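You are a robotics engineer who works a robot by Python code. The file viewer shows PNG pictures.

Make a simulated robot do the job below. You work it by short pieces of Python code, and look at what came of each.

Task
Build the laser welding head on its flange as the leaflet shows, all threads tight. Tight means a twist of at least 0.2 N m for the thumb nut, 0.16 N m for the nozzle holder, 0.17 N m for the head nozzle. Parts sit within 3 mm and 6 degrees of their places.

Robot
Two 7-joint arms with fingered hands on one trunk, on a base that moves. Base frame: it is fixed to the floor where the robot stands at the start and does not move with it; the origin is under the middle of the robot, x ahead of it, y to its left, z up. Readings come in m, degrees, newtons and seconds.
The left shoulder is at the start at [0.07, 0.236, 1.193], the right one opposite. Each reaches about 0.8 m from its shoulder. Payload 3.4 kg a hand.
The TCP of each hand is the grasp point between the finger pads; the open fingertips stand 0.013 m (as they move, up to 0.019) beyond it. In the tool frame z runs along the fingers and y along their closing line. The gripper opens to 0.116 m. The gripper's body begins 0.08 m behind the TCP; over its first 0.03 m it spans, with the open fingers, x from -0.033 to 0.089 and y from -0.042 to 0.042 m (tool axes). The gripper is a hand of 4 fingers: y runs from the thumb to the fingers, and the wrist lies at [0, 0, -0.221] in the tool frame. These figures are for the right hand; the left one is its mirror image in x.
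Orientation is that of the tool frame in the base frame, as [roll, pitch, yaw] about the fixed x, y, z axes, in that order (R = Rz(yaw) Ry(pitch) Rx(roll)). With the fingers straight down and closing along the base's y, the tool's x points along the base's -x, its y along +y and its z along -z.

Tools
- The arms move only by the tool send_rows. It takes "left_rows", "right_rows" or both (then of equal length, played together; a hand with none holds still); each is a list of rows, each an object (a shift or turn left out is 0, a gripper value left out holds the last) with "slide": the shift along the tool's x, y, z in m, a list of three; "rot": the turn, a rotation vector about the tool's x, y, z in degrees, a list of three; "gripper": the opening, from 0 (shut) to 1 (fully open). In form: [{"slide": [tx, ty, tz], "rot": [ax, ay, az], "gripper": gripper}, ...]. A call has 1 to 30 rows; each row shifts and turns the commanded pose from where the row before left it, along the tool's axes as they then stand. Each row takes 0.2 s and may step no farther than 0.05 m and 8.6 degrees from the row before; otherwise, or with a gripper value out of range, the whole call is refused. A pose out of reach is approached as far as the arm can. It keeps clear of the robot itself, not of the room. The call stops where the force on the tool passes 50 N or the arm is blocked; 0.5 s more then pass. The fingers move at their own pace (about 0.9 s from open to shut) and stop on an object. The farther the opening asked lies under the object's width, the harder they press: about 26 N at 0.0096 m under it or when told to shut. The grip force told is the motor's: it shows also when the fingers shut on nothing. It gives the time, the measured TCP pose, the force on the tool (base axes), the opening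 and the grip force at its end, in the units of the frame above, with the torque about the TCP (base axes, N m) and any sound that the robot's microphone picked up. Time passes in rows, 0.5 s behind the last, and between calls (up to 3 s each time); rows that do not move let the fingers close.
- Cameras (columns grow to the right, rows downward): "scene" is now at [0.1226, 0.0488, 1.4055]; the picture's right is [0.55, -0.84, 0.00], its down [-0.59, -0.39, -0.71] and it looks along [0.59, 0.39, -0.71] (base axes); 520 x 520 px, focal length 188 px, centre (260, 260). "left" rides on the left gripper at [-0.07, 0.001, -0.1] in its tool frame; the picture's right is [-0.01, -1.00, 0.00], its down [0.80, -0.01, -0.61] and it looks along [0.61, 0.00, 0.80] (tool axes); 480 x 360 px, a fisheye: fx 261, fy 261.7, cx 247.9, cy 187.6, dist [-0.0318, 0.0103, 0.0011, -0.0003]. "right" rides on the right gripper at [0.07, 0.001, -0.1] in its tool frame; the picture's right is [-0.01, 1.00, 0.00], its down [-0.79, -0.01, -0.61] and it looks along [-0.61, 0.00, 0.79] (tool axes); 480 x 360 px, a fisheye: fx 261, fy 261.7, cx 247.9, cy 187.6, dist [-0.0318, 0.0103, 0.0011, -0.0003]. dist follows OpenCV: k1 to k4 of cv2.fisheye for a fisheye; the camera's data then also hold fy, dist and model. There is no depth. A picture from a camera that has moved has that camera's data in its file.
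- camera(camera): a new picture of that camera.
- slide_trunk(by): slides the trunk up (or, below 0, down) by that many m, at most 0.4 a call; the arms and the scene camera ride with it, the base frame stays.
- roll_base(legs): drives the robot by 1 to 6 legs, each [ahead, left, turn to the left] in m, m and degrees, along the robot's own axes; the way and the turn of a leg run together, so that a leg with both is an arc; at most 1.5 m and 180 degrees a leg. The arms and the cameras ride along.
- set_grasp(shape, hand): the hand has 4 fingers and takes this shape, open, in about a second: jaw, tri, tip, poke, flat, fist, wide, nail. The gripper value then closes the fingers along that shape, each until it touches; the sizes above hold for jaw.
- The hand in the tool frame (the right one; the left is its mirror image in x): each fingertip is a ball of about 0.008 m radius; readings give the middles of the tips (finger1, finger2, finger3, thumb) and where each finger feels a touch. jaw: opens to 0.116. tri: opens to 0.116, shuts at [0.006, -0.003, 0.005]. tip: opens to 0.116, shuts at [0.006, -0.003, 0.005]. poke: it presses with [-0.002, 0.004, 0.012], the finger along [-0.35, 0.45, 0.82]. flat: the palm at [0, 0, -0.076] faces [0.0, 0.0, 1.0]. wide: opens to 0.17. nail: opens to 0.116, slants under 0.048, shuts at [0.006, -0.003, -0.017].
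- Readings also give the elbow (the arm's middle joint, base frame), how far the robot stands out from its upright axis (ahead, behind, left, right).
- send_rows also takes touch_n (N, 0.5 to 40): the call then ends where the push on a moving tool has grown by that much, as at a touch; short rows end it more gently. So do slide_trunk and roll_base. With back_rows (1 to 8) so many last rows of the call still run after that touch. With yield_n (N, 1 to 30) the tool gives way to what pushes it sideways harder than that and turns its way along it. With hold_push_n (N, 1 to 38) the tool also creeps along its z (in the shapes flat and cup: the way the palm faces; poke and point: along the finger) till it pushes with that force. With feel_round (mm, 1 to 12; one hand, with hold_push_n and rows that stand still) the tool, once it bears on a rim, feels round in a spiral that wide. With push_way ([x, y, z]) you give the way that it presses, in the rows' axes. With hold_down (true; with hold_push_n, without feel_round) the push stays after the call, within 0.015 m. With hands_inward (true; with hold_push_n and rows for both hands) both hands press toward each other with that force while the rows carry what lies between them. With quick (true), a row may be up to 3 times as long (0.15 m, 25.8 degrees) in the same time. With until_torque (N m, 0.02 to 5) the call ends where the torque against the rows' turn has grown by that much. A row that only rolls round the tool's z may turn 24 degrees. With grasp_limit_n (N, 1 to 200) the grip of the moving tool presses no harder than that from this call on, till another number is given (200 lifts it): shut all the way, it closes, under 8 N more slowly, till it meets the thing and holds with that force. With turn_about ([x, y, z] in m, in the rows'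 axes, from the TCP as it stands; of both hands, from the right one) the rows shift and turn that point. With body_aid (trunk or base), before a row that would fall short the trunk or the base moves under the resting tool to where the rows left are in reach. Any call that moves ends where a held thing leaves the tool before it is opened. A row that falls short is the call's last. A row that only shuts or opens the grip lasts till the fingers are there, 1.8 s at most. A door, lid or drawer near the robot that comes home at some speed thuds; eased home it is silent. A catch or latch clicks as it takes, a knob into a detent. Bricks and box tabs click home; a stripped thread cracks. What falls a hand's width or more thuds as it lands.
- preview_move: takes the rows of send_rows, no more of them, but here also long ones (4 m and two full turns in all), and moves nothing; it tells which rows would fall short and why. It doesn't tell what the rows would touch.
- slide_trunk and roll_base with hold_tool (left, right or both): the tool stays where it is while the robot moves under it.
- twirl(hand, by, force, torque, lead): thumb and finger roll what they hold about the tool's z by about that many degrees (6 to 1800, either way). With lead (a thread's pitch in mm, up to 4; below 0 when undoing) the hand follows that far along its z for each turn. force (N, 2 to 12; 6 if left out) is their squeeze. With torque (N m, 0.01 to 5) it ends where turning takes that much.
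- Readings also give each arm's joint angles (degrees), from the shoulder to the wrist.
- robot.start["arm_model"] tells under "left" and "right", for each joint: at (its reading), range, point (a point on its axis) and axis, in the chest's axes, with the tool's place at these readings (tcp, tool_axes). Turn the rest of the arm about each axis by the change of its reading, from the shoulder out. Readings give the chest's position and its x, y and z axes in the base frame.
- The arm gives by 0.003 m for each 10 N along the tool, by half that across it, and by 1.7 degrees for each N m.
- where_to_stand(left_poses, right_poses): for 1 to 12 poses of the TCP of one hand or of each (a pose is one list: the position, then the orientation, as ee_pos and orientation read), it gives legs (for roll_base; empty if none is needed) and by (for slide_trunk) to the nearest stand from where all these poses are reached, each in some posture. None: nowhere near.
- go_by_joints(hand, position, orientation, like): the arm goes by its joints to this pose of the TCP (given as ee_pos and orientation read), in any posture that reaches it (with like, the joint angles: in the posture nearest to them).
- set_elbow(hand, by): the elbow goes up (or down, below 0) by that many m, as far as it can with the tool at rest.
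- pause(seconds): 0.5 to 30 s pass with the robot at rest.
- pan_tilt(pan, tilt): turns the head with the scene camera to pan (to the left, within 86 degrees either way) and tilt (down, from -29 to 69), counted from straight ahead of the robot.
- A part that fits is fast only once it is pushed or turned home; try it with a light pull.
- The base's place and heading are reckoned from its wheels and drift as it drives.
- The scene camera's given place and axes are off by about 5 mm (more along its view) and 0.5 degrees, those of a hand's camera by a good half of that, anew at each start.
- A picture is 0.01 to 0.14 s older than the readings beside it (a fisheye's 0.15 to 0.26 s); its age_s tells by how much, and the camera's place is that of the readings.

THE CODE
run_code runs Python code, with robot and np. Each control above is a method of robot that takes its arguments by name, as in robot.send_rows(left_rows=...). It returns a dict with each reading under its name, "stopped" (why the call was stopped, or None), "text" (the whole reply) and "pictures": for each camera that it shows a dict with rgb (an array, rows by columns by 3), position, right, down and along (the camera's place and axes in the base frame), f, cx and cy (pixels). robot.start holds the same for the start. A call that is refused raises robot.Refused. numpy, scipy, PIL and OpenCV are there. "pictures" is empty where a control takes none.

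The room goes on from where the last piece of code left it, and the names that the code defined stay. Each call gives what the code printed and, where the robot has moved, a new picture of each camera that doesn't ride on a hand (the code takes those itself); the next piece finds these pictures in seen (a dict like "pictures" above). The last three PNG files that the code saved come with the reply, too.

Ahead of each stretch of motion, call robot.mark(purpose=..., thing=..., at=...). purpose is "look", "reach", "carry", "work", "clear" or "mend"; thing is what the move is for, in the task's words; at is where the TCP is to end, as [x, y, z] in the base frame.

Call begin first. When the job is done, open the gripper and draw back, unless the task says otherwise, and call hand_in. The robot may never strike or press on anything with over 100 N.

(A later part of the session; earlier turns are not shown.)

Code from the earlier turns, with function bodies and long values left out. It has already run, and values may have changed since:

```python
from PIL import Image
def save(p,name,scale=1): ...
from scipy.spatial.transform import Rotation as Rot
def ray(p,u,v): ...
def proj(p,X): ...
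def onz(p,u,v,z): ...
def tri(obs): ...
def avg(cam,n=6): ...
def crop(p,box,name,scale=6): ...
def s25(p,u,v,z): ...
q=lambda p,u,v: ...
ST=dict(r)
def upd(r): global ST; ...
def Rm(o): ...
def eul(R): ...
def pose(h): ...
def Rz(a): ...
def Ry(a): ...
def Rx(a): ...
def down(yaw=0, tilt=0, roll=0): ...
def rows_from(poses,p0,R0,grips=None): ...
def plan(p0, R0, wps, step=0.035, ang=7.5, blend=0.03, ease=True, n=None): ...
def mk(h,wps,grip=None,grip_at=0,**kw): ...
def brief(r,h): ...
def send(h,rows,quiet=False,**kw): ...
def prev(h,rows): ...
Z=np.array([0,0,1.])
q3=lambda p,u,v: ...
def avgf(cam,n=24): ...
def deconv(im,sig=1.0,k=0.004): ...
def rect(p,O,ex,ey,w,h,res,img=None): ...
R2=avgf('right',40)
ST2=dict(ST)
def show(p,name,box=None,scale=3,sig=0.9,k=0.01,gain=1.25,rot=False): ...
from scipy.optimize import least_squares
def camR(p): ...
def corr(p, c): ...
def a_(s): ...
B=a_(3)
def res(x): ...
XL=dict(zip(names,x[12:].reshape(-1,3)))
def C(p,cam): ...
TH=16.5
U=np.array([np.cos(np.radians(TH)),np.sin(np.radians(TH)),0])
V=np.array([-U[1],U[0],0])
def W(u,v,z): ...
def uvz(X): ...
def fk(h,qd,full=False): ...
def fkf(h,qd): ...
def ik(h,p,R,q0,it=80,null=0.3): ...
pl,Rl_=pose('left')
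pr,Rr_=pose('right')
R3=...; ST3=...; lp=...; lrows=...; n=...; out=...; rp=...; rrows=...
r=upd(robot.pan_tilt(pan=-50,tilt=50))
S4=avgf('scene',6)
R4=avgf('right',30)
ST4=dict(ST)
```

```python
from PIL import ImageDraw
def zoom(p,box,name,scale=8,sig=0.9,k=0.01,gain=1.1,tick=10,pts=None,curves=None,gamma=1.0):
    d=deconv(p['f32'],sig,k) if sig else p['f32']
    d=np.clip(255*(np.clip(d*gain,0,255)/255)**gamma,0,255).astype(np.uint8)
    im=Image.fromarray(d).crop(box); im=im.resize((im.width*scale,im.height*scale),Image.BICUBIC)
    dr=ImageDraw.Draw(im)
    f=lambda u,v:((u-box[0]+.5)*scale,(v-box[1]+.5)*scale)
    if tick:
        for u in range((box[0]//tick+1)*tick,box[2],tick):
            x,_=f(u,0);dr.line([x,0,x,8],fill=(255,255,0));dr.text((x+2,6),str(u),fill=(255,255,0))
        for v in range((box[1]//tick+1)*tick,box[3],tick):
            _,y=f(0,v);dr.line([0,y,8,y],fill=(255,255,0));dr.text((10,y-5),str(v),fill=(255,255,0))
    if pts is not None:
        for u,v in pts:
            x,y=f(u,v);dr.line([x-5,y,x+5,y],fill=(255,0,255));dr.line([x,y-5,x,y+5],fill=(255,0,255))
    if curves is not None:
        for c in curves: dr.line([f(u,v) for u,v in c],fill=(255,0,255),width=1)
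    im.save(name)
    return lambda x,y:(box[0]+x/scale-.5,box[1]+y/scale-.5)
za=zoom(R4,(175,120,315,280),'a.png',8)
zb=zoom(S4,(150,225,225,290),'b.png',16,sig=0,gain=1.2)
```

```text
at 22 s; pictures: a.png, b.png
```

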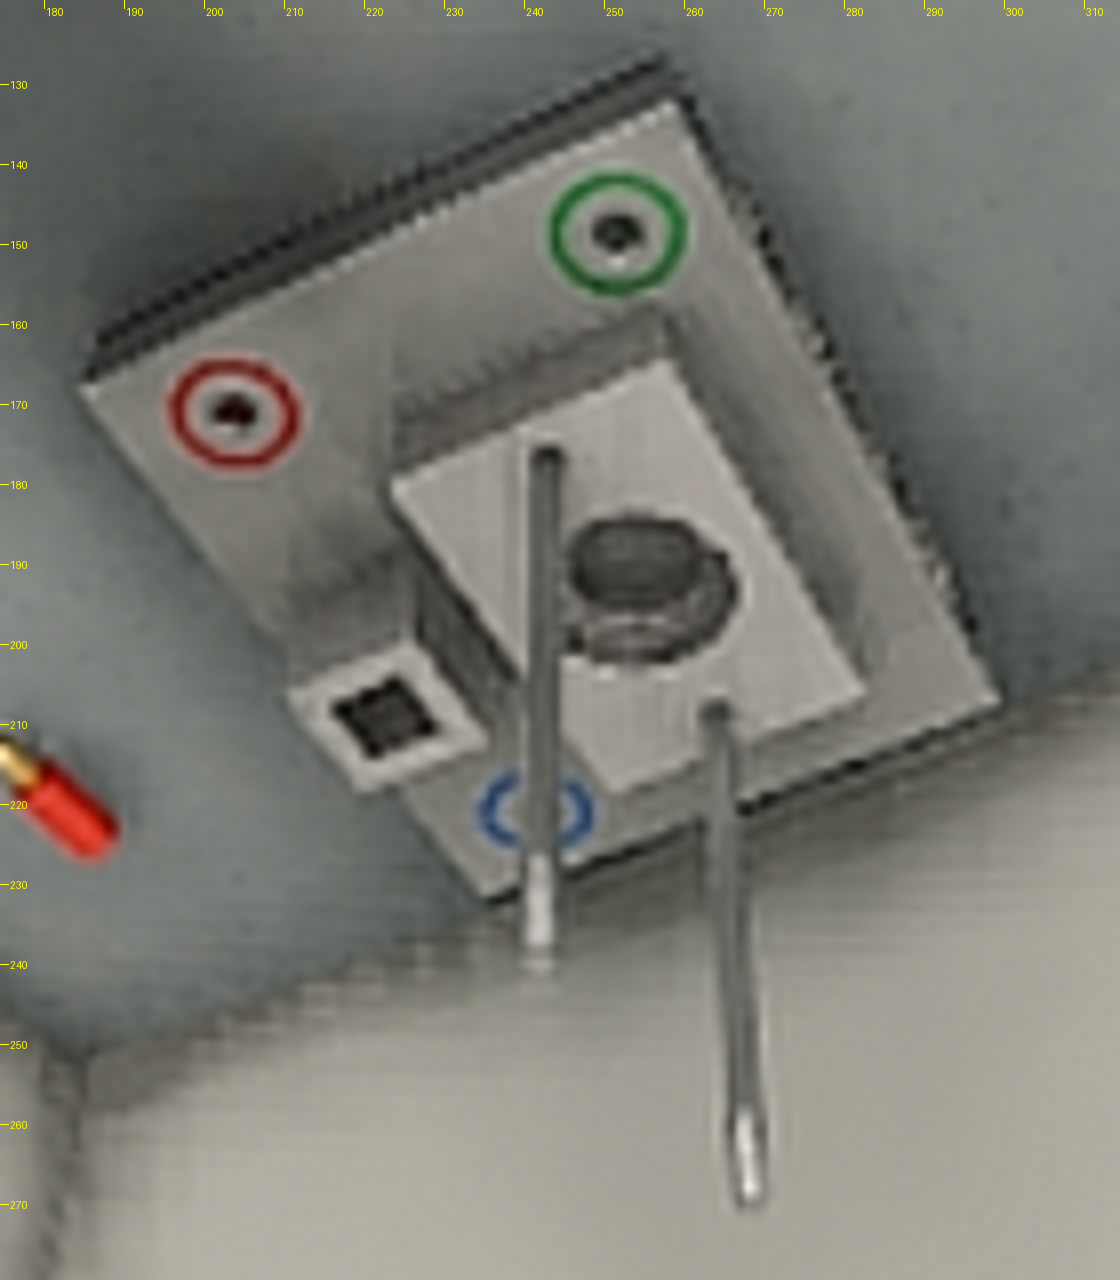

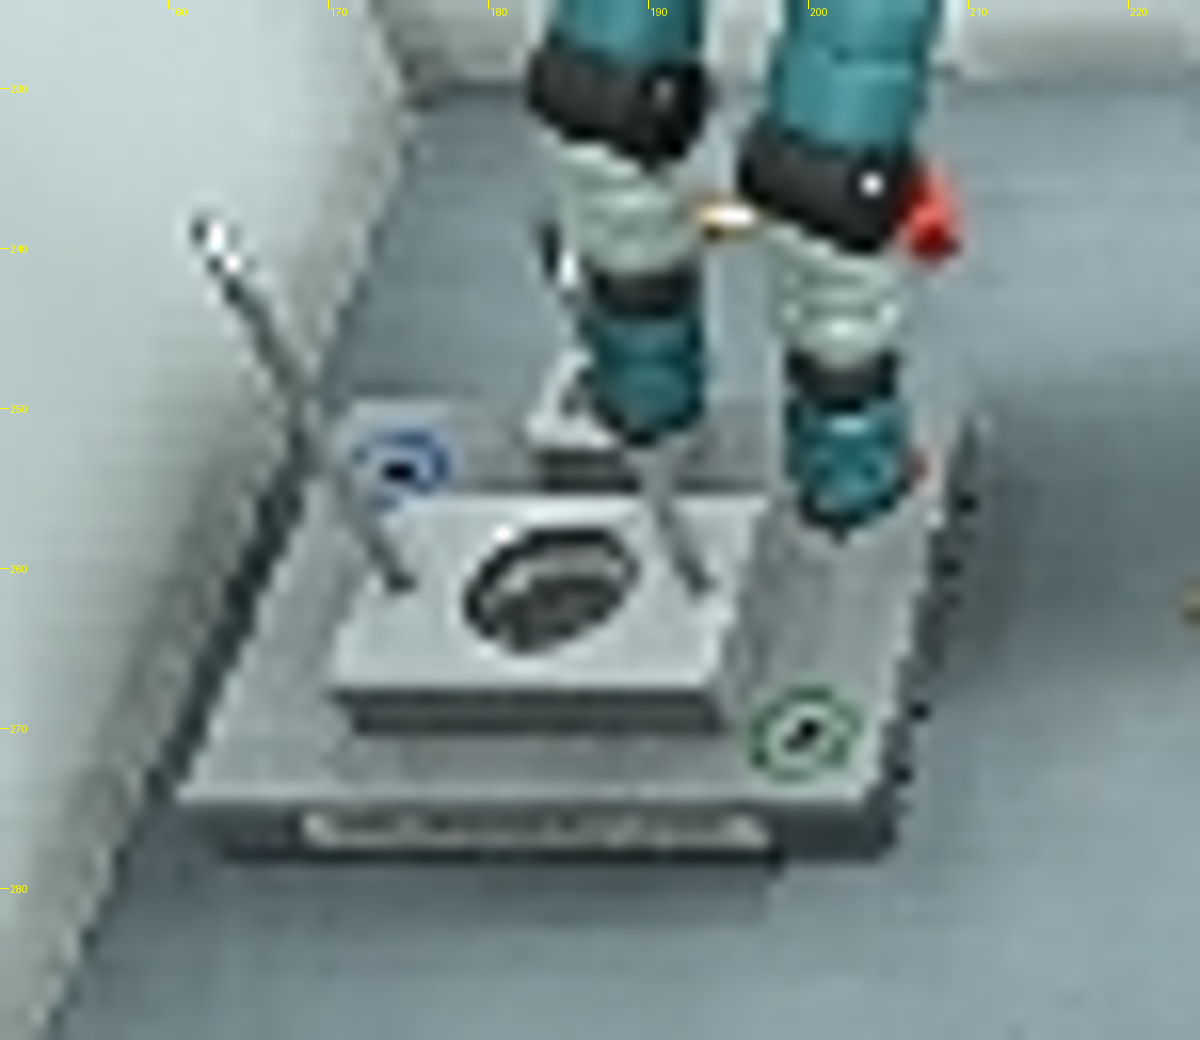

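```python
r4=C(R4,'right');s4=C(S4,'scene')
FO={'green':((617,233),(803,733)),'blue':((537,813),(400,470)),'rodR0':((546,462),(700,586)),'rodL0':((716,715),(400,584)),'rodR1':((539,962),(547,230)),'rodL1':((750,1195),(208,226)),'bossFR':((665,361),(708,686)),'bossFL':((866,692),(328,686)),'bossBR':((392,484),(768,496)),'plFR':((675,103),(870,797)),'plFL':((1000,701),(175,797)),'plBL':((482,899),(353,400)),'sockFL':((490,743),(527,444))}
FX={}
for n,(a,b) in FO.items():
    X,e=tri([(r4,*za(*a)),(s4,*zb(*b))]);FX[n]=X;print(n,uvz(X).round(4),e)
zp=FX['green'][2];zbs=FX['bossFR'][2]
for n,a,z in [('red',(234,413),zp),('plBR',(80,388),zp),('plFRb',(665,58),.85),('pk1',(738,590),zbs),('pk2',(635,513),zbs),('pk3',(635,667),zbs),('sock',(386,717),FX['sockFL'][2]),('sockFR',(411,640),FX['sockFL'][2]),('sockBR',(288,694),FX['sockFL'][2]),('sockBL',(362,793),FX['sockFL'][2]),('h1',(397,676),FX['sockFL'][2]),('h2',(330,707),FX['sockFL'][2]),('h3',(373,762),FX['sockFL'][2]),('h4',(442,732),FX['sockFL'][2]),('wall',(1100,680),.85),('corner',(78,1055),.85)]:
    print(n,uvz(onz(r4,*za(*a),z)).round(4))
```

```text
green [0.6441 0.5172 0.8783] [[-0.0, -0.2], [-0.1, -0.0]]
blue [0.7213 0.6271 0.8796] [[0.0, -0.2], [-0.1, -0.1]]
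rodR0 [0.6704 0.5406 0.897 ] [[-0.0, -0.2], [-0.1, -0.0]]
rodL0 [0.6712 0.6061 0.8969] [[0.0, 0.0], [0.0, 0.0]]
rodR1 [0.6706 0.5413 1.004 ] [[0.2, -1.1], [-0.2, -0.3]]
rodL1 [0.6713 0.606  1.0034] [[0.0, -0.0], [-0.0, -0.0]]
bossFR [0.6444 0.5336 0.8947] [[-0.1, -0.3], [-0.1, -0.1]]
bossFL [0.6444 0.6147 0.8958] [[-0.0, -0.5], [-0.2, -0.1]]
bossBR [0.6939 0.5299 0.9004] [[-0.0, -0.3], [-0.1, -0.1]]
plFR [0.6238 0.4981 0.8827] [[-0.2, -0.5], [-0.2, -0.1]]
plFL [0.6271 0.6476 0.8781] [[0.0, 0.4], [0.1, 0.1]]
plBL [0.7455 0.6459 0.8779] [[0.0, -0.2], [-0.0, -0.1]]
sockFL [0.7079 0.5866 0.9029] [[0.0, -0.4], [-0.1, -0.1]]
red [0.7204 0.5164 0.8783]
plBR [0.7416 0.4982 0.8783]
plFRb [0.6275 0.505  0.85  ]
pk1 [0.6553 0.583  0.8947]
pk2 [0.6633 0.5591 0.8947]
pk3 [0.6796 0.5901 0.8947]
sock [0.7216 0.5726 0.9029]
sockFR [0.7079 0.5592 0.9029]
sockBR [0.7343 0.5594 0.9029]
sockBL [0.736  0.5869 0.9029]
h1 [0.7146 0.5652 0.9029]
h2 [0.7293 0.5657 0.9029]
h3 [0.7298 0.581  0.9029]
h4 [0.7146 0.5807 0.9029]
wall [0.6105 0.6785 0.85  ]
corner [0.8876 0.6758 0.85  ]
at 22 s; pictures: none, as the robot has not moved
```

```python
def HD(yaw=0,tilt=0,roll=0): return down(TH+yaw,tilt,roll)
robot.mark(purpose='reach',thing='brass disc',at=W(0.834,-0.116,0.88).round(3).tolist())
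r=upd(robot.set_grasp(shape='tip',hand='right'));brief(r,'right');print(r['right_fingertips'])
S5=avgf('scene',4);R5=avgf('right',10)
zoom(S5,(160,150,260,270),'a.png',9,sig=0,gain=1.1);show(R5,'b.png',scale=2)
rows=mk('right',[(W(0.66,0.25,1.04),HD(40,8)),(W(0.69,0.02,1.0),HD(0,12))],blend=0.08,grip=0.55,grip_at=2);print(len(rows));prev('right',rows)
```

```text
t=23.0 stop=None pos=[0.461, 0.5807, 1.0796] ori=[179.9, 0.4, -101.6] F=[-0.4, -0.6, 0.0] T=[0.01, -0.02, 0.01] gap=0.1154 gf=0.0 J=[110.7, 64.0, -94.5, 111.0, 103.3, -99.6, -53.9] elb=[0.5597, 0.2975, 1.2438]
[[0.0192, 0.0658, 0.0047], [-0.0182, 0.066, 0.0045], [-0.0198, -0.066, 0.0048], [0.0193, -0.0655, 0.0054]]
14
every row is in reach
right fingertips at the last pose, as now bent (base frame): [[0.621, 0.274, 0.991], [0.656, 0.285, 0.999], [0.694, 0.158, 1.0], [0.658, 0.148, 0.992]]
at 23 s; pictures: scene, a.png, b.png
```

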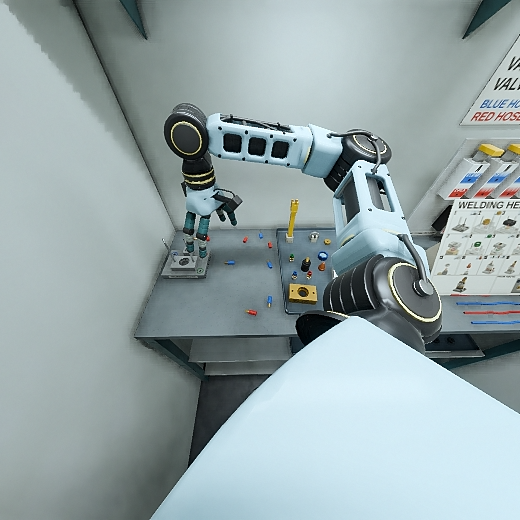

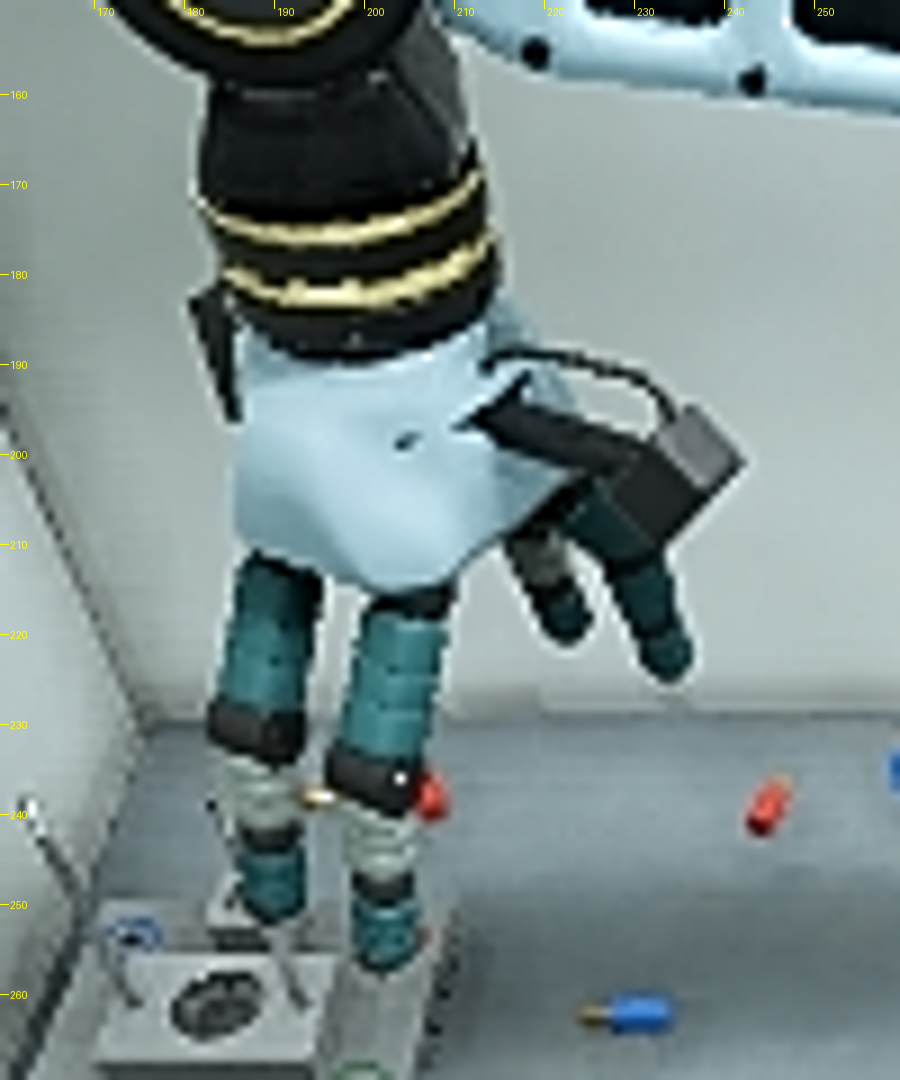

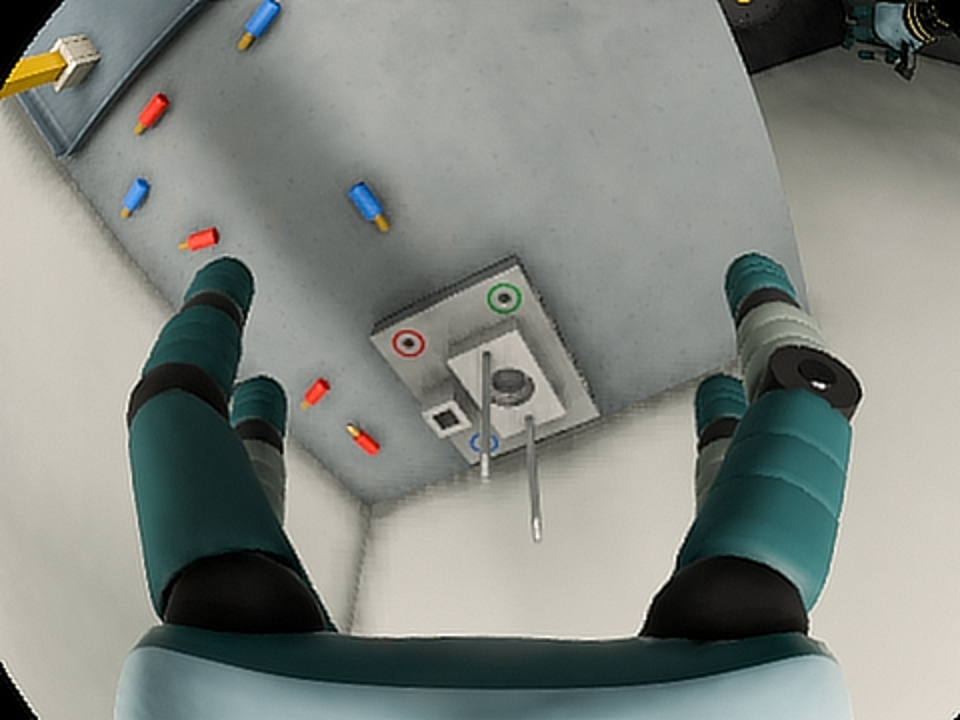

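```python
print(ST['chest position'],ST['chest axes'])
r=send('right',rows);print(r['right_fingertips'],r['chest position'])
R6=avgf('right',30);ST6=dict(ST);S6=avgf('scene',4);show(R6,'a.png',gain=1.1)
```

```text
[0.0463, 0.2926, 1.1942] [[0.3937, 0.9193, -0.0012], [-0.9193, 0.3937, 0.0006], [0.001, 0.0008, 1.0]]
t=27.0 stop=None pos=[0.6552, 0.2154, 0.9998] ori=[-179.9, 12.0, -163.5] F=[-0.1, -0.1, -0.1] T=[-0.02, 0.0, 0.0] gap=0.0637 gf=0.0 J=[106.4, 142.7, -89.8, 122.8, 78.3, -95.0, -61.4] elb=[0.3893, 0.0138, 1.138]
   right joints allow a turn about the tool's z of : [240.0, -110.0]
[[0.0195, 0.0389, 0.0051], [-0.0189, 0.0393, 0.0049], [-0.0192, -0.0396, 0.005], [0.0188, -0.0396, 0.0048]] [0.0458, 0.2905, 1.1944]
at 27 s; pictures: scene, a.png
```

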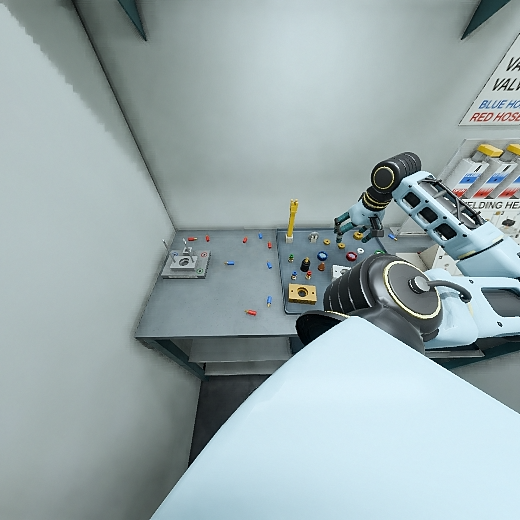

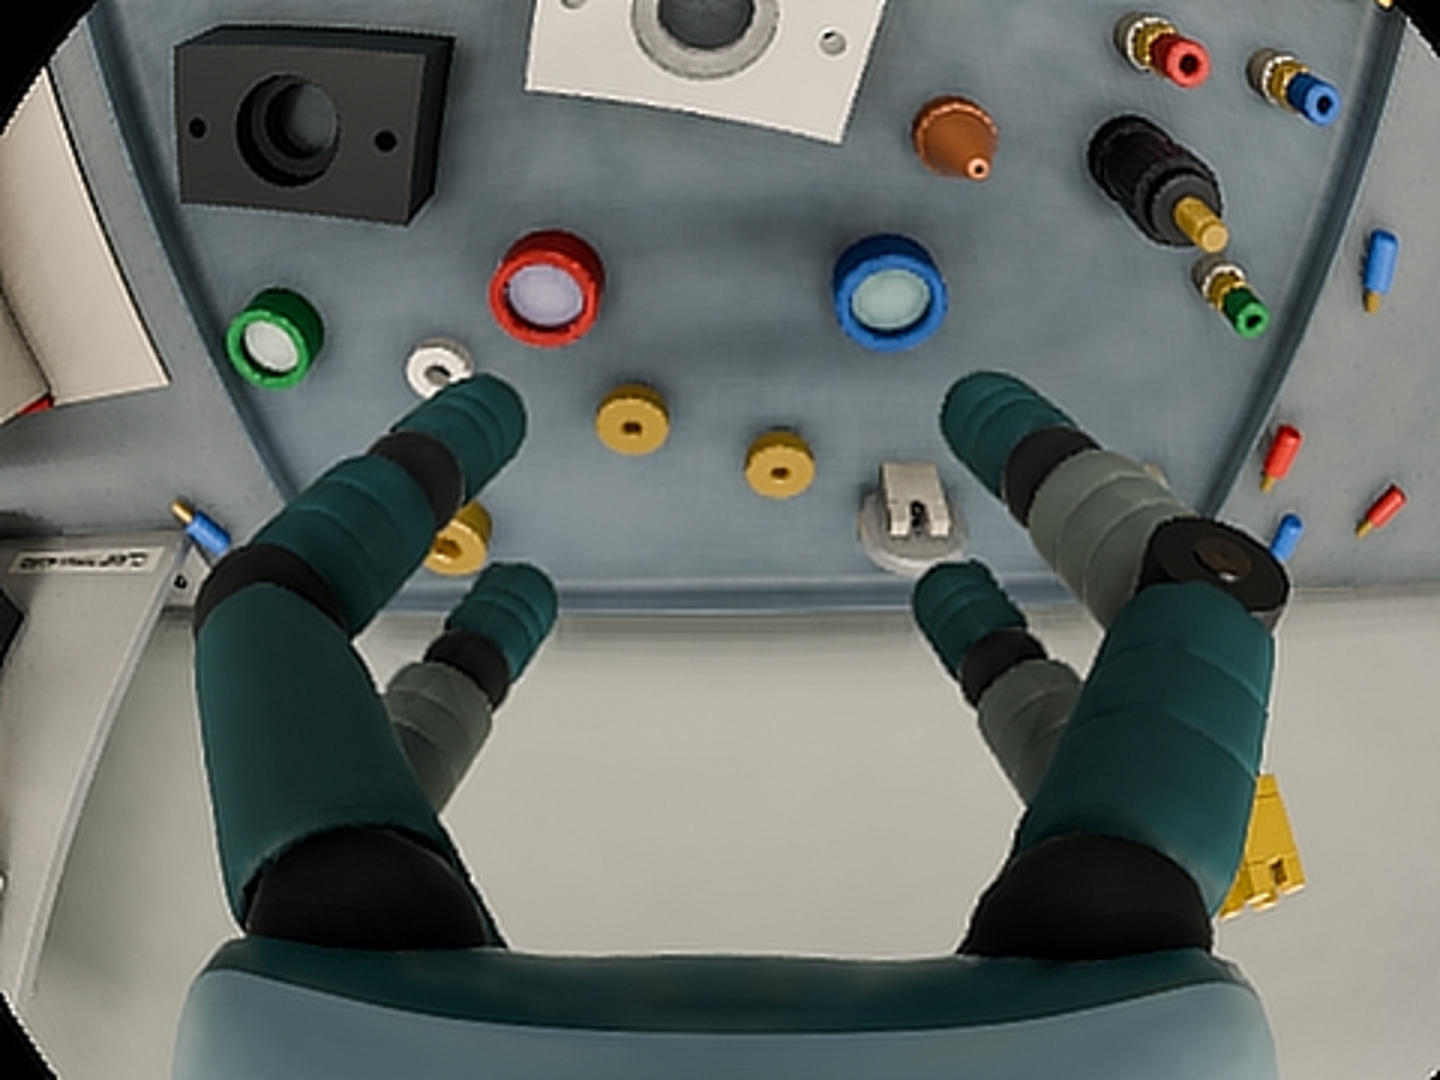

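```python
from scipy.ndimage import map_coordinates
def prep(p):
    if 'dc' not in p:
        p['dc']=deconv(p['f32'],0.7,0.02) if p.get('model') else p['f32']
    return p['dc']
def circ(c,r,a0=0,a1=360,n=48,ax=None):
    a=np.radians(np.linspace(a0,a1,n))
    e1,e2=(U,V) if ax is None else (ax[:,0],ax[:,1])
    return np.asarray(c)+r*(np.cos(a)[:,None]*e1+np.sin(a)[:,None]*e2)
def seg(a,b,n=12,m=0.08):
    t=np.linspace(m,1-m,n)[:,None];return np.asarray(a)*(1-t)+np.asarray(b)*t
def cyl(p,c,r,h,top=True,bottom=True,sides=True,ax=None):
    # c: centre of the top face, body goes down by h
    A_=np.array([U,V,Z]).T if ax is None else ax
    d=A_.T@(np.array(p['position'])-c);az=np.degrees(np.arctan2(d[1],d[0]));D=np.hypot(d[0],d[1]);out=[]
    if top is True: out.append(circ(c,r,az,az+360,49,A_))
    elif top=='far': out.append(circ(c,r,az+95,az+265,25,A_))
    if D>r*1.05:
        w=np.degrees(np.arccos(r/D))
        if bottom: out.append(circ(c-A_[:,2]*h,r,az-w+5,az+w-5,22,A_))
        if sides:
            for s in (-1,1):
                e=c+r*(np.cos(np.radians(az+s*w))*A_[:,0]+np.sin(np.radians(az+s*w))*A_[:,1]);out.append(seg(e,e-A_[:,2]*h,8))
    return out
def edges(p,curves,rad=2.0,mask=None):
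    im=prep(p);UV=[];N=[]
    for c in curves:
        uv=proj(p,c);t=np.gradient(uv,axis=0);t/=np.linalg.norm(t,axis=1)[:,None]+1e-9
        UV.append(uv);N.append(np.stack([-t[:,1],t[:,0]],1))
    UV=np.vstack(UV);N=np.vstack(N);s=np.arange(-rad-.5,rad+.501,0.25)
    T=np.stack([N[:,1],-N[:,0]],1);prof=0
    for o in (-.7,0,.7):
        Q=UV[:,None]+N[:,None]*s[None,:,None]+o*T[:,None]
        prof=prof+np.stack([map_coordinates(im[...,k],[Q[...,1],Q[...,0]],order=3,mode='nearest',prefilter=False) for k in range(3)],-1)/3
    g=np.linalg.norm(prof[:,4:]-prof[:,:-4],axis=-1);ss=s[2:-2]
    gw=g*np.exp(-0.5*(ss/(rad*1.1))**2);i=gw.argmax(1);ar=np.arange(len(i))
    for _ in range(3):
        up=(i<len(ss)-1)&(g[ar,np.minimum(i+1,len(ss)-1)]>g[ar,i]);dn=(i>0)&(g[ar,np.maximum(i-1,0)]>g[ar,i]);i=i+up-(dn&~up)
    ok=(i>0)&(i<len(ss)-1);i=np.clip(i,1,len(ss)-2)
    a,b,c=g[ar,i-1],g[ar,i],g[ar,i+1];off=ss[i]+0.25*np.clip(0.5*(a-c)/(a-2*b+c-1e-9),-1,1)
    w=np.clip(b/18,0,1)*ok*(UV[:,0]>1)&1 if False else np.clip(b/18,0,1)*ok*((UV[:,0]>2)&(UV[:,0]<im.shape[1]-3)&(UV[:,1]>2)&(UV[:,1]<im.shape[0]-3))
    if mask is not None: w=w*~mask[np.clip(UV[:,1].round().astype(int),0,im.shape[0]-1),np.clip(UV[:,0].round().astype(int),0,im.shape[1]-1)]
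    return UV+N*off[:,None],N,w
def fit(model,x0,views,free=None,rads=(4,3,2,1.5,1.2),prior=None,verbose=True):
    x=np.array(x0,float);free=list(range(len(x))) if free is None else free
    for rad in rads:
        E=[edges(p,model(x,p),rad,p.get('mask')) for p in views]
        def f(y):
            xx=x.copy();xx[free]=y;o=[]
            for p,(Q,N,w) in zip(views,E):
                uv=proj(p,np.vstack(model(xx,p)));o.append(((uv-Q)*N).sum(1)*w if len(uv)==len(Q) else np.ones(len(Q))*3)
            if prior is not None: o.append(prior(xx))
            return np.concatenate(o)
        s=least_squares(f,x[free],loss='cauchy',f_scale=0.3*max(1,rad/1.5),x_scale='jac');x[free]=s.x
    if verbose: print('  med|res|',np.median(np.abs(s.fun[s.fun!=0])).round(2),'n',int(sum((e[2]>.3).sum() for e in E)),'/',sum(len(e[2]) for e in E))
    return x
def over(p,curves,name,scale=None,pad=12,**kw):
    cs=[proj(p,c) for c in curves];a=np.vstack(cs);H,Wd_=p['rgb'].shape[:2]
    box=(max(0,int(a[:,0].min()-pad)),max(0,int(a[:,1].min()-pad)),min(Wd_,int(a[:,0].max()+pad)),min(H,int(a[:,1].max()+pad)))
    if scale is None: scale=int(max(2,min(12,900/max(box[2]-box[0],box[3]-box[1]))))
    if not p.get('model'): kw['sig']=0
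    return zoom(p,box,name,scale,curves=cs,**kw)
def tile(files,name):
    ims=[Image.open(f) for f in files];o=Image.new('RGB',(sum(i.width for i in ims),max(i.height for i in ims)));x=0
    for i in ims:o.paste(i,(x,0));x+=i.width
    o.save(name)
r6=C(R6,'right');s6=C(S6,'scene')
zb=zoom(S6,(275,190,400,310),'b.png',10,sig=0)
for n,uv,z in [('red',(546,296),.876),('blue',(891,298),.876),('green',(269,345),.876),('nutA',(632,426),.874),('nutB',(779,470),.874),('disc',(450,548),.877),('ring',(437,373),.868)]:
    print(n,uvz(onz(r6,*B(*uv),z)).round(4),uvz(XL[n]).round(4))
def lensm(x,p): return cyl(p,W(*x[:3]),x[3],x[4])+[circ(W(*x[:3]),x[5])]
X=uvz(onz(r6,*B(891,298),.876));xb=fit(lensm,[*X,0.017,0.016,0.0135],[r6],free=[0,1,3,4,5]);print(xb)
over(r6,lensm(xb,r6),'a.png')
```

```text
red [ 0.7183 -0.0387  0.876 ] [ 0.7194 -0.0481  0.8717]
blue [0.721  0.0674 0.876 ] [0.7218 0.0614 0.871 ]
green [ 0.725  -0.1455  0.876 ] [ 0.7248 -0.1572  0.8718]
nutA [ 0.7738 -0.0172  0.874 ] [ 0.7747 -0.0246  0.8713]
nutB [0.7957 0.0347 0.874 ] [0.7968 0.0277 0.8721]
disc [ 0.8332 -0.102   0.877 ] [ 0.8345 -0.1134  0.8731]
ring [ 0.7504 -0.0863  0.868 ] [ 0.7511 -0.0954  0.867 ]
  med|res| 0.24 n 107 / 135
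[0.72190771 0.06721487 0.876      0.01626117 0.01503022 0.01121704]
at 27 s; pictures: b.png, a.png
```

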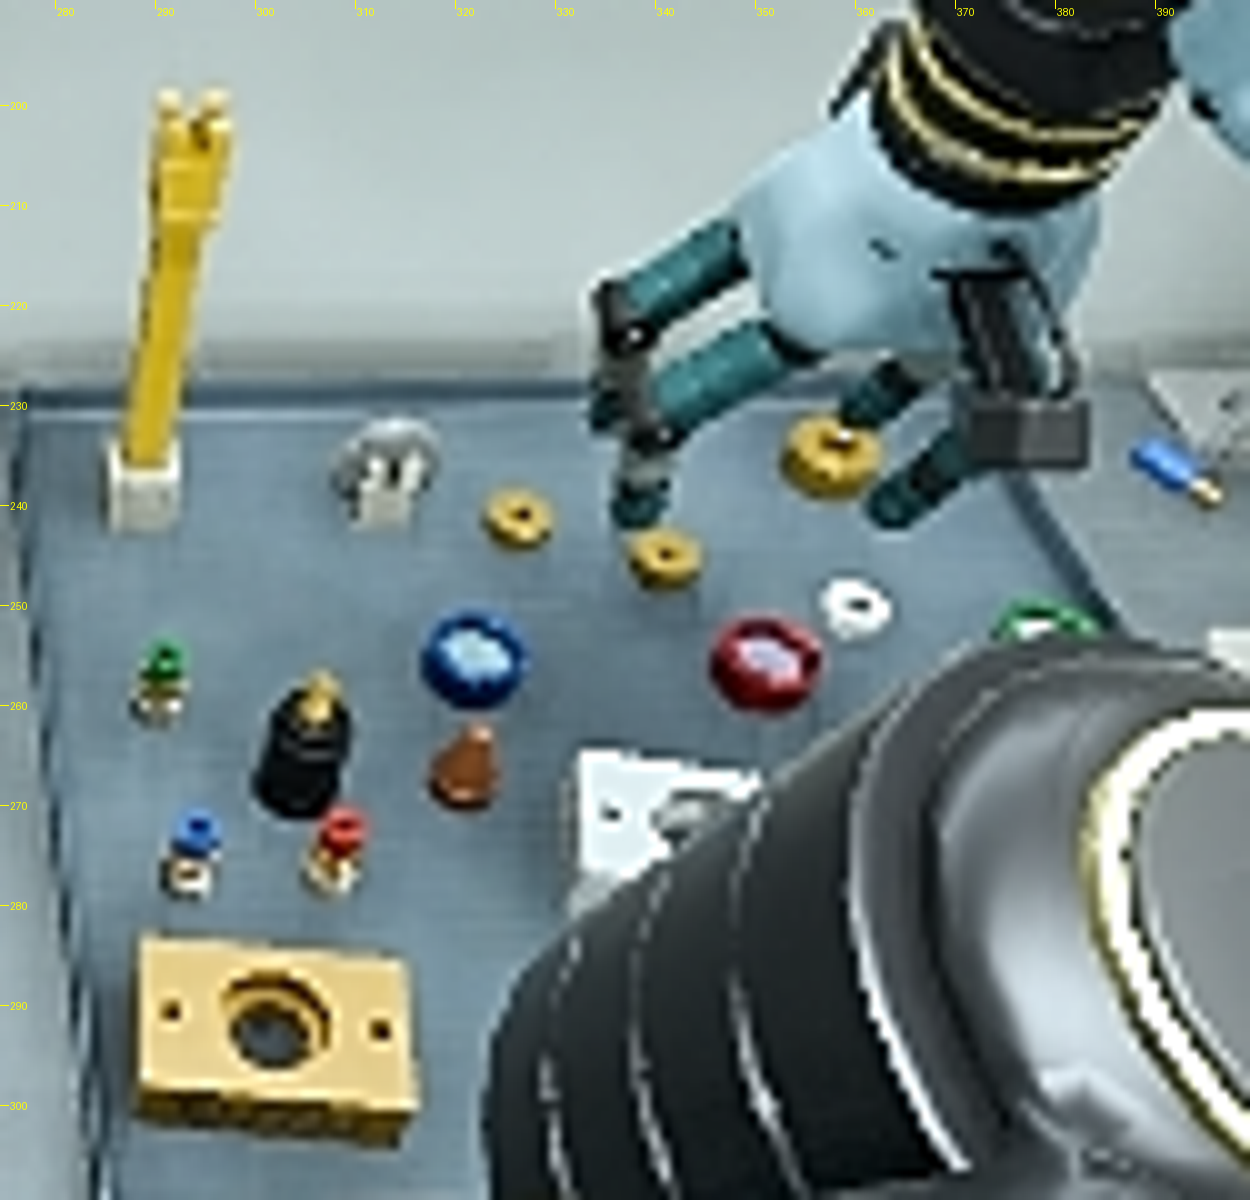

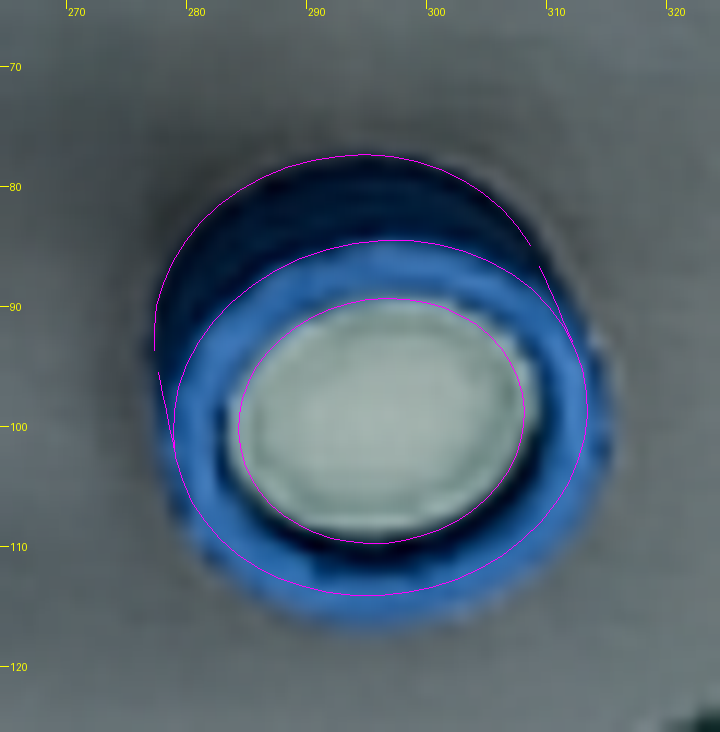

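```python
def silm(x,p): return cyl(p,W(x[0],x[1],x[2]+x[4]),x[3],x[4],top='far')
res_={}
for n,uv in [('blue',(891,298)),('red',(547,294)),('green',(269,345))]:
    X=uvz(onz(r6,*B(*uv),.877))
    x=fit(silm,[X[0],X[1],0.860,0.018,0.017],[r6],free=[0,1,3,4],rads=(3,2,1.5,1.2));print(n,x.round(4))
    over(r6,silm(x,r6),n+'.png',scale=9)
    if n!='green':
        x2=fit(silm,x,[r6,s6],rads=(2,1.5,1.2));print('   2 views',x2.round(4))
    res_[n]=x
tile(['blue.png','red.png','green.png'],'a.png')
for n,a,b in [('nutA',(632,427),(666,554)),('nutB',(779,471),(520,515)),('noztip',(977,168),(480,735)),('fitR',(1188,65),(346,826)),('fitB',(1322,104),(199,827)),('fitG',(1251,319),(166,659)),('holder',(1213,237),(320,684)),('whitehole',(833,41),(611,813)),('whiteC',(841,143),(581,750))]:
    X,e=tri([(r6,*B(*a)),(s6,*zb(*b))]);print(n,uvz(X).round(4),e)
```

```text
med|res| 0.09 n 55 / 63
blue [0.7236 0.0681 0.86   0.0175 0.0083]
  med|res| 0.16 n 110 / 126
   2 views [0.726  0.069  0.8556 0.0178 0.0038]
  med|res| 0.09 n 63 / 63
red [ 0.7198 -0.04    0.86    0.0172  0.0162]
  med|res| 0.17 n 120 / 126
   2 views [ 0.7225 -0.0415  0.8549  0.0176  0.0165]
  med|res| 0.07 n 63 / 63
green [ 0.7275 -0.1479  0.86    0.0173  0.0161]
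nutA [ 0.7773 -0.0183  0.8691] [[-0.3, -0.7], [-0.1, -0.2]]
nutB [0.7992 0.0349 0.8698] [[-0.1, -0.6], [-0.0, -0.2]]
noztip [0.6704 0.0841 0.8863] [[-0.7, -1.4], [-0.2, -0.3]]
fitR [0.6289 0.1392 0.8883] [[-0.7, -1.4], [-0.2, -0.3]]
fitB [0.6282 0.189  0.8885] [[-0.3, -0.9], [-0.1, -0.2]]
fitG [0.7078 0.1912 0.8865] [[-0.3, -1.5], [-0.1, -0.4]]
holder [0.6704 0.1454 0.9135] [[-0.2, -0.7], [-0.1, -0.2]]
whitehole [0.6389 0.0443 0.8809] [[-0.8, -0.9], [-0.2, -0.2]]
whiteC [0.6677 0.0475 0.8808] [[-0.9, -1.3], [-0.2, -0.3]]
at 27 s; pictures: red.png, green.png, a.png
```

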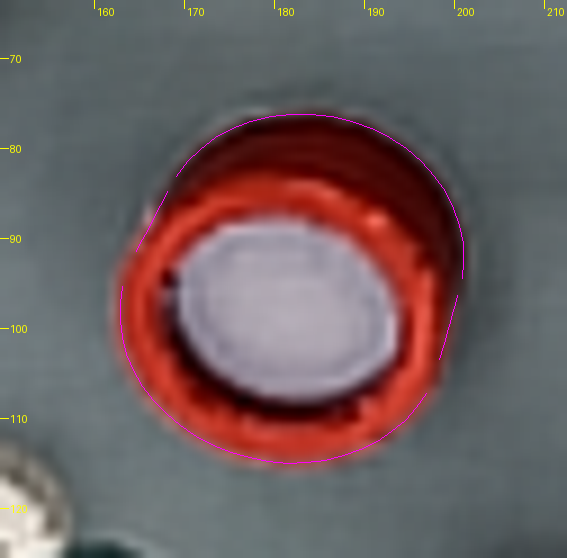

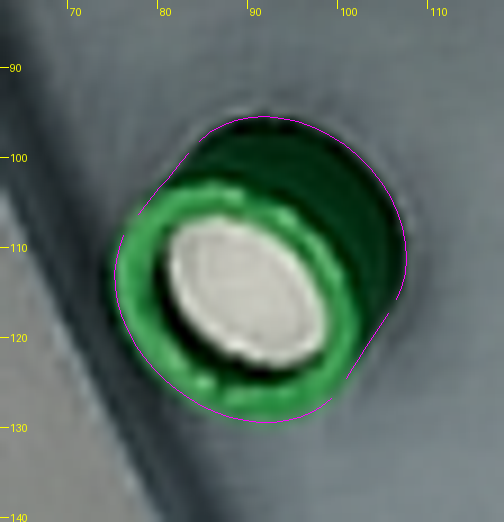

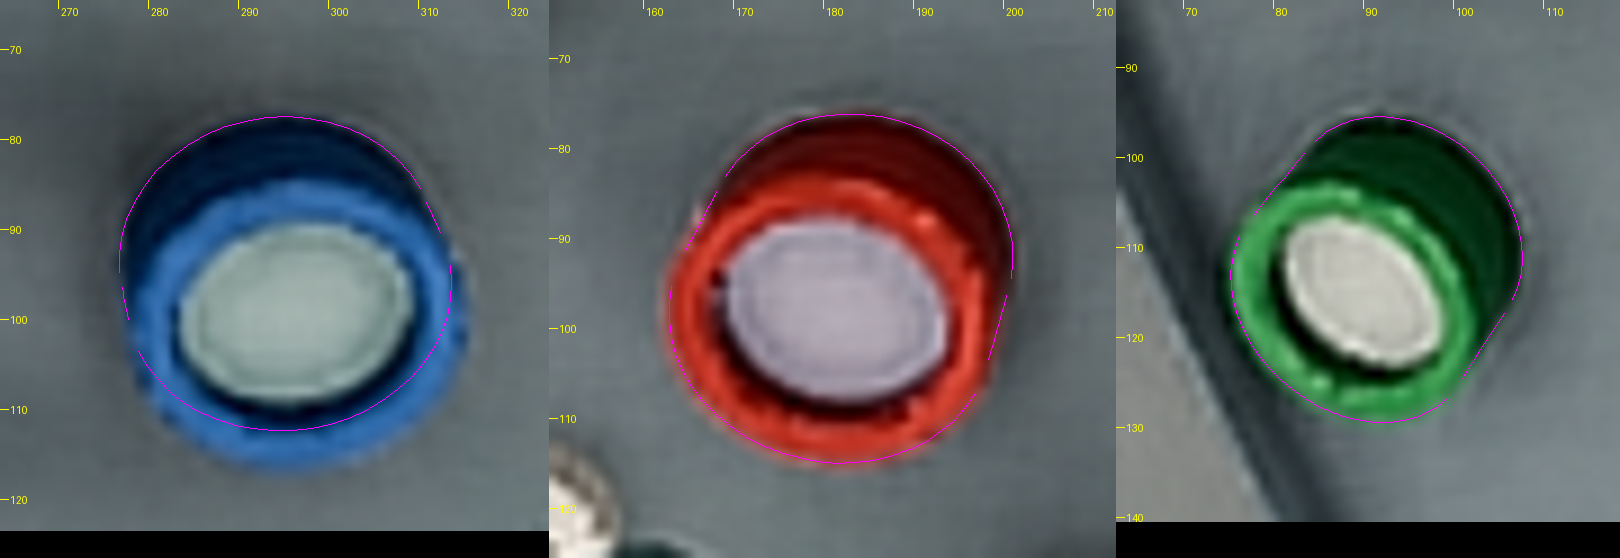

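```python
Rg=HD(0,28)
disc0=W(0.837,-0.104,0.866)
t=disc0-Rg@np.array([0.015,0,0.06])
rows=mk('right',[(t,Rg)],grip=0.42,grip_at=1);prev('right',rows)
r=send('right',rows);print(r['right_fingertips'],r['chest position'])
R7=avgf('right',30);ST7=dict(ST);S7=avgf('scene',4);show(R7,'a.png',gain=1.1)
```

```text
every row is in reach
right fingertips at the last pose, as now bent (base frame): [[0.794, 0.169, 0.913], [0.826, 0.179, 0.931], [0.849, 0.102, 0.931], [0.816, 0.093, 0.913]]
t=29.1 stop=None pos=[0.8181, 0.1342, 0.9274] ori=[-179.9, 28.0, -163.3] F=[0.9, 0.3, 0.1] T=[0.0, 0.01, 0.04] gap=0.0485 gf=0.1 J=[114.9, 135.7, -102.8, 86.0, 71.1, -65.7, -88.0] elb=[0.4212, 0.0327, 1.1115]
   right joints allow a turn about the tool's z of : [280.0, -80.0]
[[0.0183, 0.0314, 0.0042], [-0.0191, 0.0325, 0.0039], [-0.0194, -0.0313, 0.0041], [0.0197, -0.0328, 0.0048]] [0.0462, 0.2912, 1.1927]
at 29 s; pictures: scene, a.png
```

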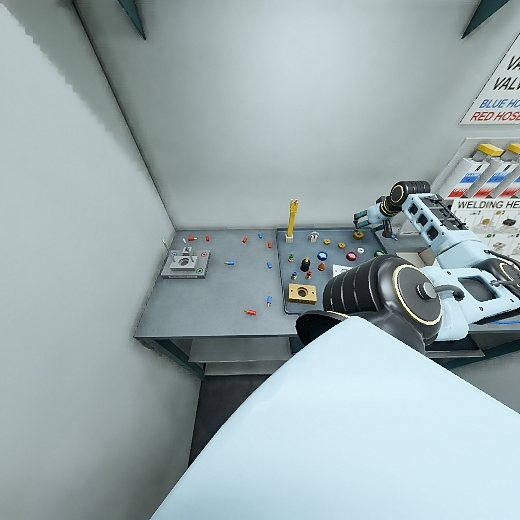

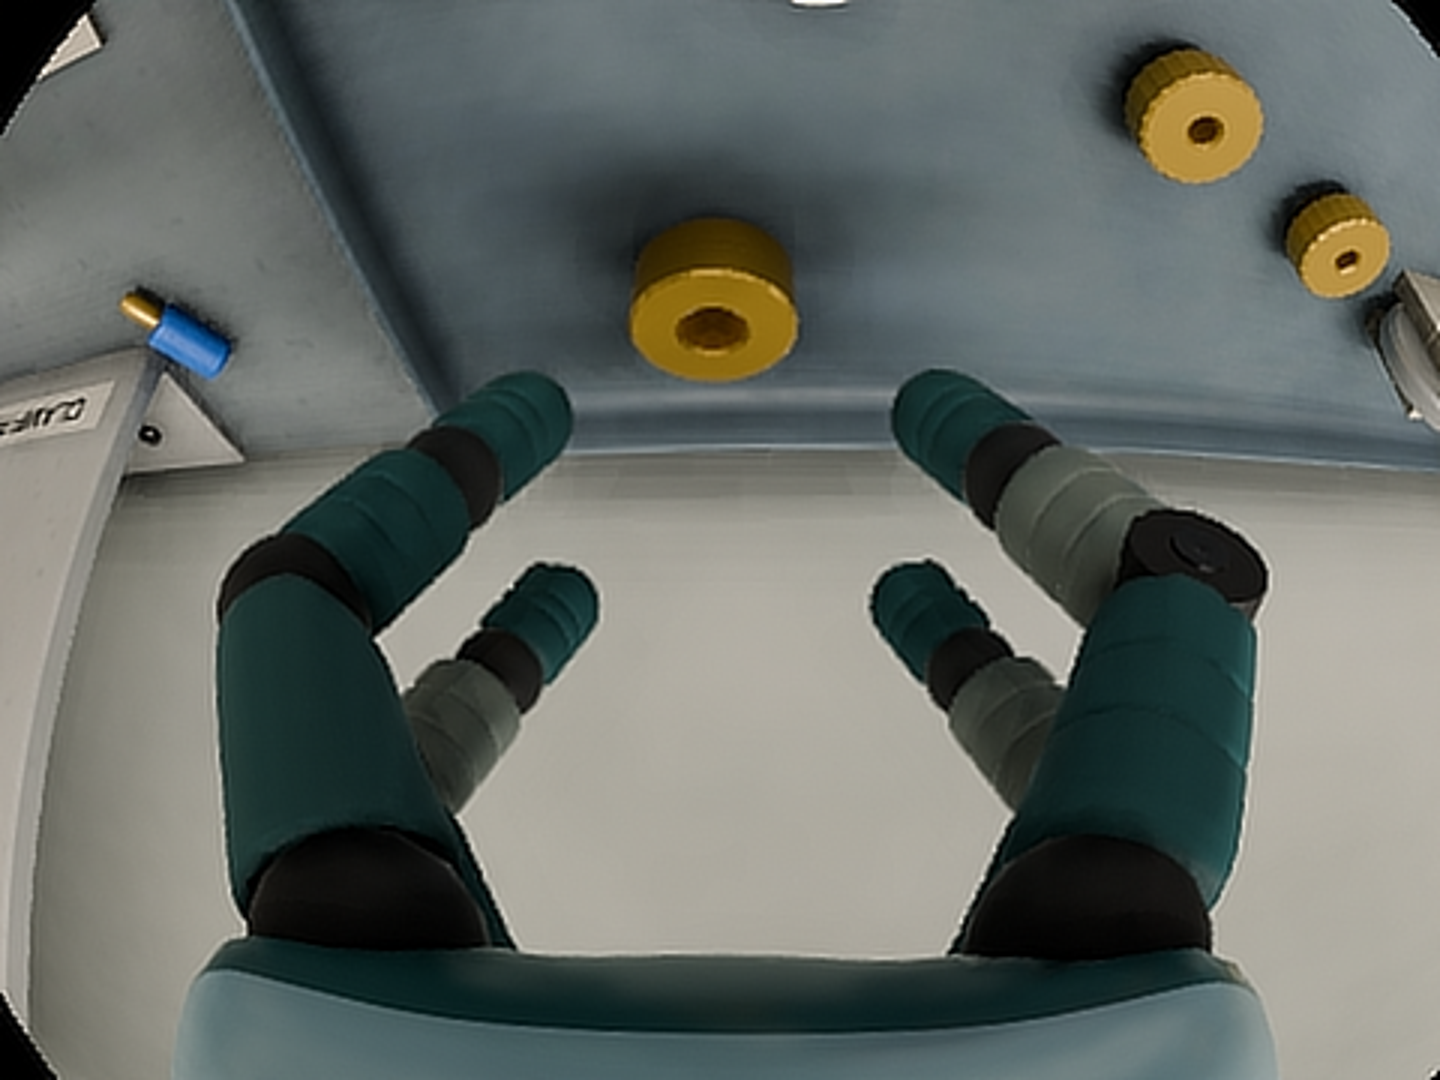

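```python
CAM0=np.array([0.07,0.001,-0.1])
def toolpose(st,h='right'): return np.array(st[h+'_ee_pos']),Rm(st[h+'_orientation'])
# nominal camera-in-tool from the readings
for p,st in [(R4,ST4),(R6,ST6),(R7,ST7),(R2,ST2)]:
    tp,tR=toolpose(st);print((tR.T@(p['position']-tp)).round(4),(tR.T@camR(p)).T.round(4).tolist())
Ms=[toolpose(st)[1].T@camR(p) for p,st in [(R4,ST4),(R6,ST6),(R7,ST7),(R2,ST2),(R3,ST3)]]
MCT=Rot.from_matrix(Ms).mean().as_matrix();PCT=np.mean([toolpose(st)[1].T@(p['position']-toolpose(st)[0]) for p,st in [(R4,ST4),(R6,ST6),(R7,ST7),(R2,ST2),(R3,ST3)]],0);print(PCT)
def toolof(p):
    R=camR(p)@MCT.T;return np.array(p['position'])-R@PCT,R
def sph(p,c,r,dirv,half=70,n=21):
    d=c-p['position'];D=np.linalg.norm(d);d=d/D
    e1=dirv-d*(dirv@d);e1/=np.linalg.norm(e1);e2=np.cross(d,e1);a=np.radians(np.linspace(-half,half,n))
    return c-d*r*r/D+r*np.sqrt(1-(r/D)**2)*(np.cos(a)[:,None]*e1+np.sin(a)[:,None]*e2)
TIPO=[]
for nm,p,st in [('R7',R7,ST7),('R6',R6,ST6),('R4',R4,ST4),('R2',R2,ST2)]:
    pc=C(p,'right');tp,tR=toolof(p);cv_=[]
    for i,f in enumerate(st['right_fingertips']):
        f=np.array(f);c0=tp+tR@f;dv=tR@np.array([0,-np.sign(f[1])*(0.7 if abs(f[1])<.05 else 0.1),0.8])
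        m=lambda x,p_:[sph(p_,c0+camR(p_)[:,0]*x[0]+camR(p_)[:,1]*x[1],x[2],dv,75)]
        x=fit(m,[0,0,0.008],[pc],rads=(4,3,2,1.5),verbose=False);c=c0+camR(pc)[:,0]*x[0]+camR(pc)[:,1]*x[1]
        print(nm,i,(x*1e3).round(2),proj(pc,c).round(1));cv_+=m(x,pc);TIPO.append((p,c0,proj(pc,c)))
    if nm=='R7': over(pc,cv_,'a.png',scale=7)
```

```text
[ 0.0702  0.0026 -0.101 ] [[-0.0108, 0.9999, 0.0018], [-0.7951, -0.0075, -0.6065], [-0.6064, -0.008, 0.7951]]
[ 0.0682 -0.0014 -0.1013] [[-0.0083, 1.0, -0.0008], [-0.7941, -0.0071, -0.6077], [-0.6077, -0.0044, 0.7942]]
[ 0.0689 -0.0004 -0.1001] [[-0.0095, 1.0, -0.002], [-0.7948, -0.0088, -0.6068], [-0.6068, -0.0042, 0.7948]]
[ 0.0679  0.0002 -0.1021] [[-0.0101, 0.9999, 0.0022], [-0.7947, -0.0067, -0.6069], [-0.6069, -0.0079, 0.7948]]
[ 0.06942439  0.00023912 -0.10091605]
R7 0 [1.55 1.02 7.79] [313.3 139.4]
R7 1 [0.23 0.66 7.68] [303.7 201.3]
R7 2 [0.14 0.23 7.55] [185.6 201.7]
R7 3 [1.76 2.03 7.71] [174.1 139.8]
R6 0 [ 5.73  0.64 11.68] [336.7 136.2]
R6 1 [1.19 1.21 7.55] [317.1 200.6]
R6 2 [0.22 0.74 7.85] [171.6 201.3]
R6 3 [0.7  1.32 7.87] [158.7 140.9]
R4 0 [0.62 2.12 7.81] [376.8 142.1]
R4 1 [0.43 1.83 7.86] [360.1 200.2]
R4 2 [0.34 0.41 8.13] [129.7 201.6]
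R4 3 [0.68 1.78 7.68] [112.2 143.6]
R2 0 [1.64 2.61 8.68] [378.6 143.2]
R2 1 [0.41 1.86 7.76] [360.1 200.2]
R2 2 [0.39 0.4  8.06] [129.8 201.5]
R2 3 [0.79 1.74 7.58] [112.4 143.5]
at 29 s; pictures: a.png
```

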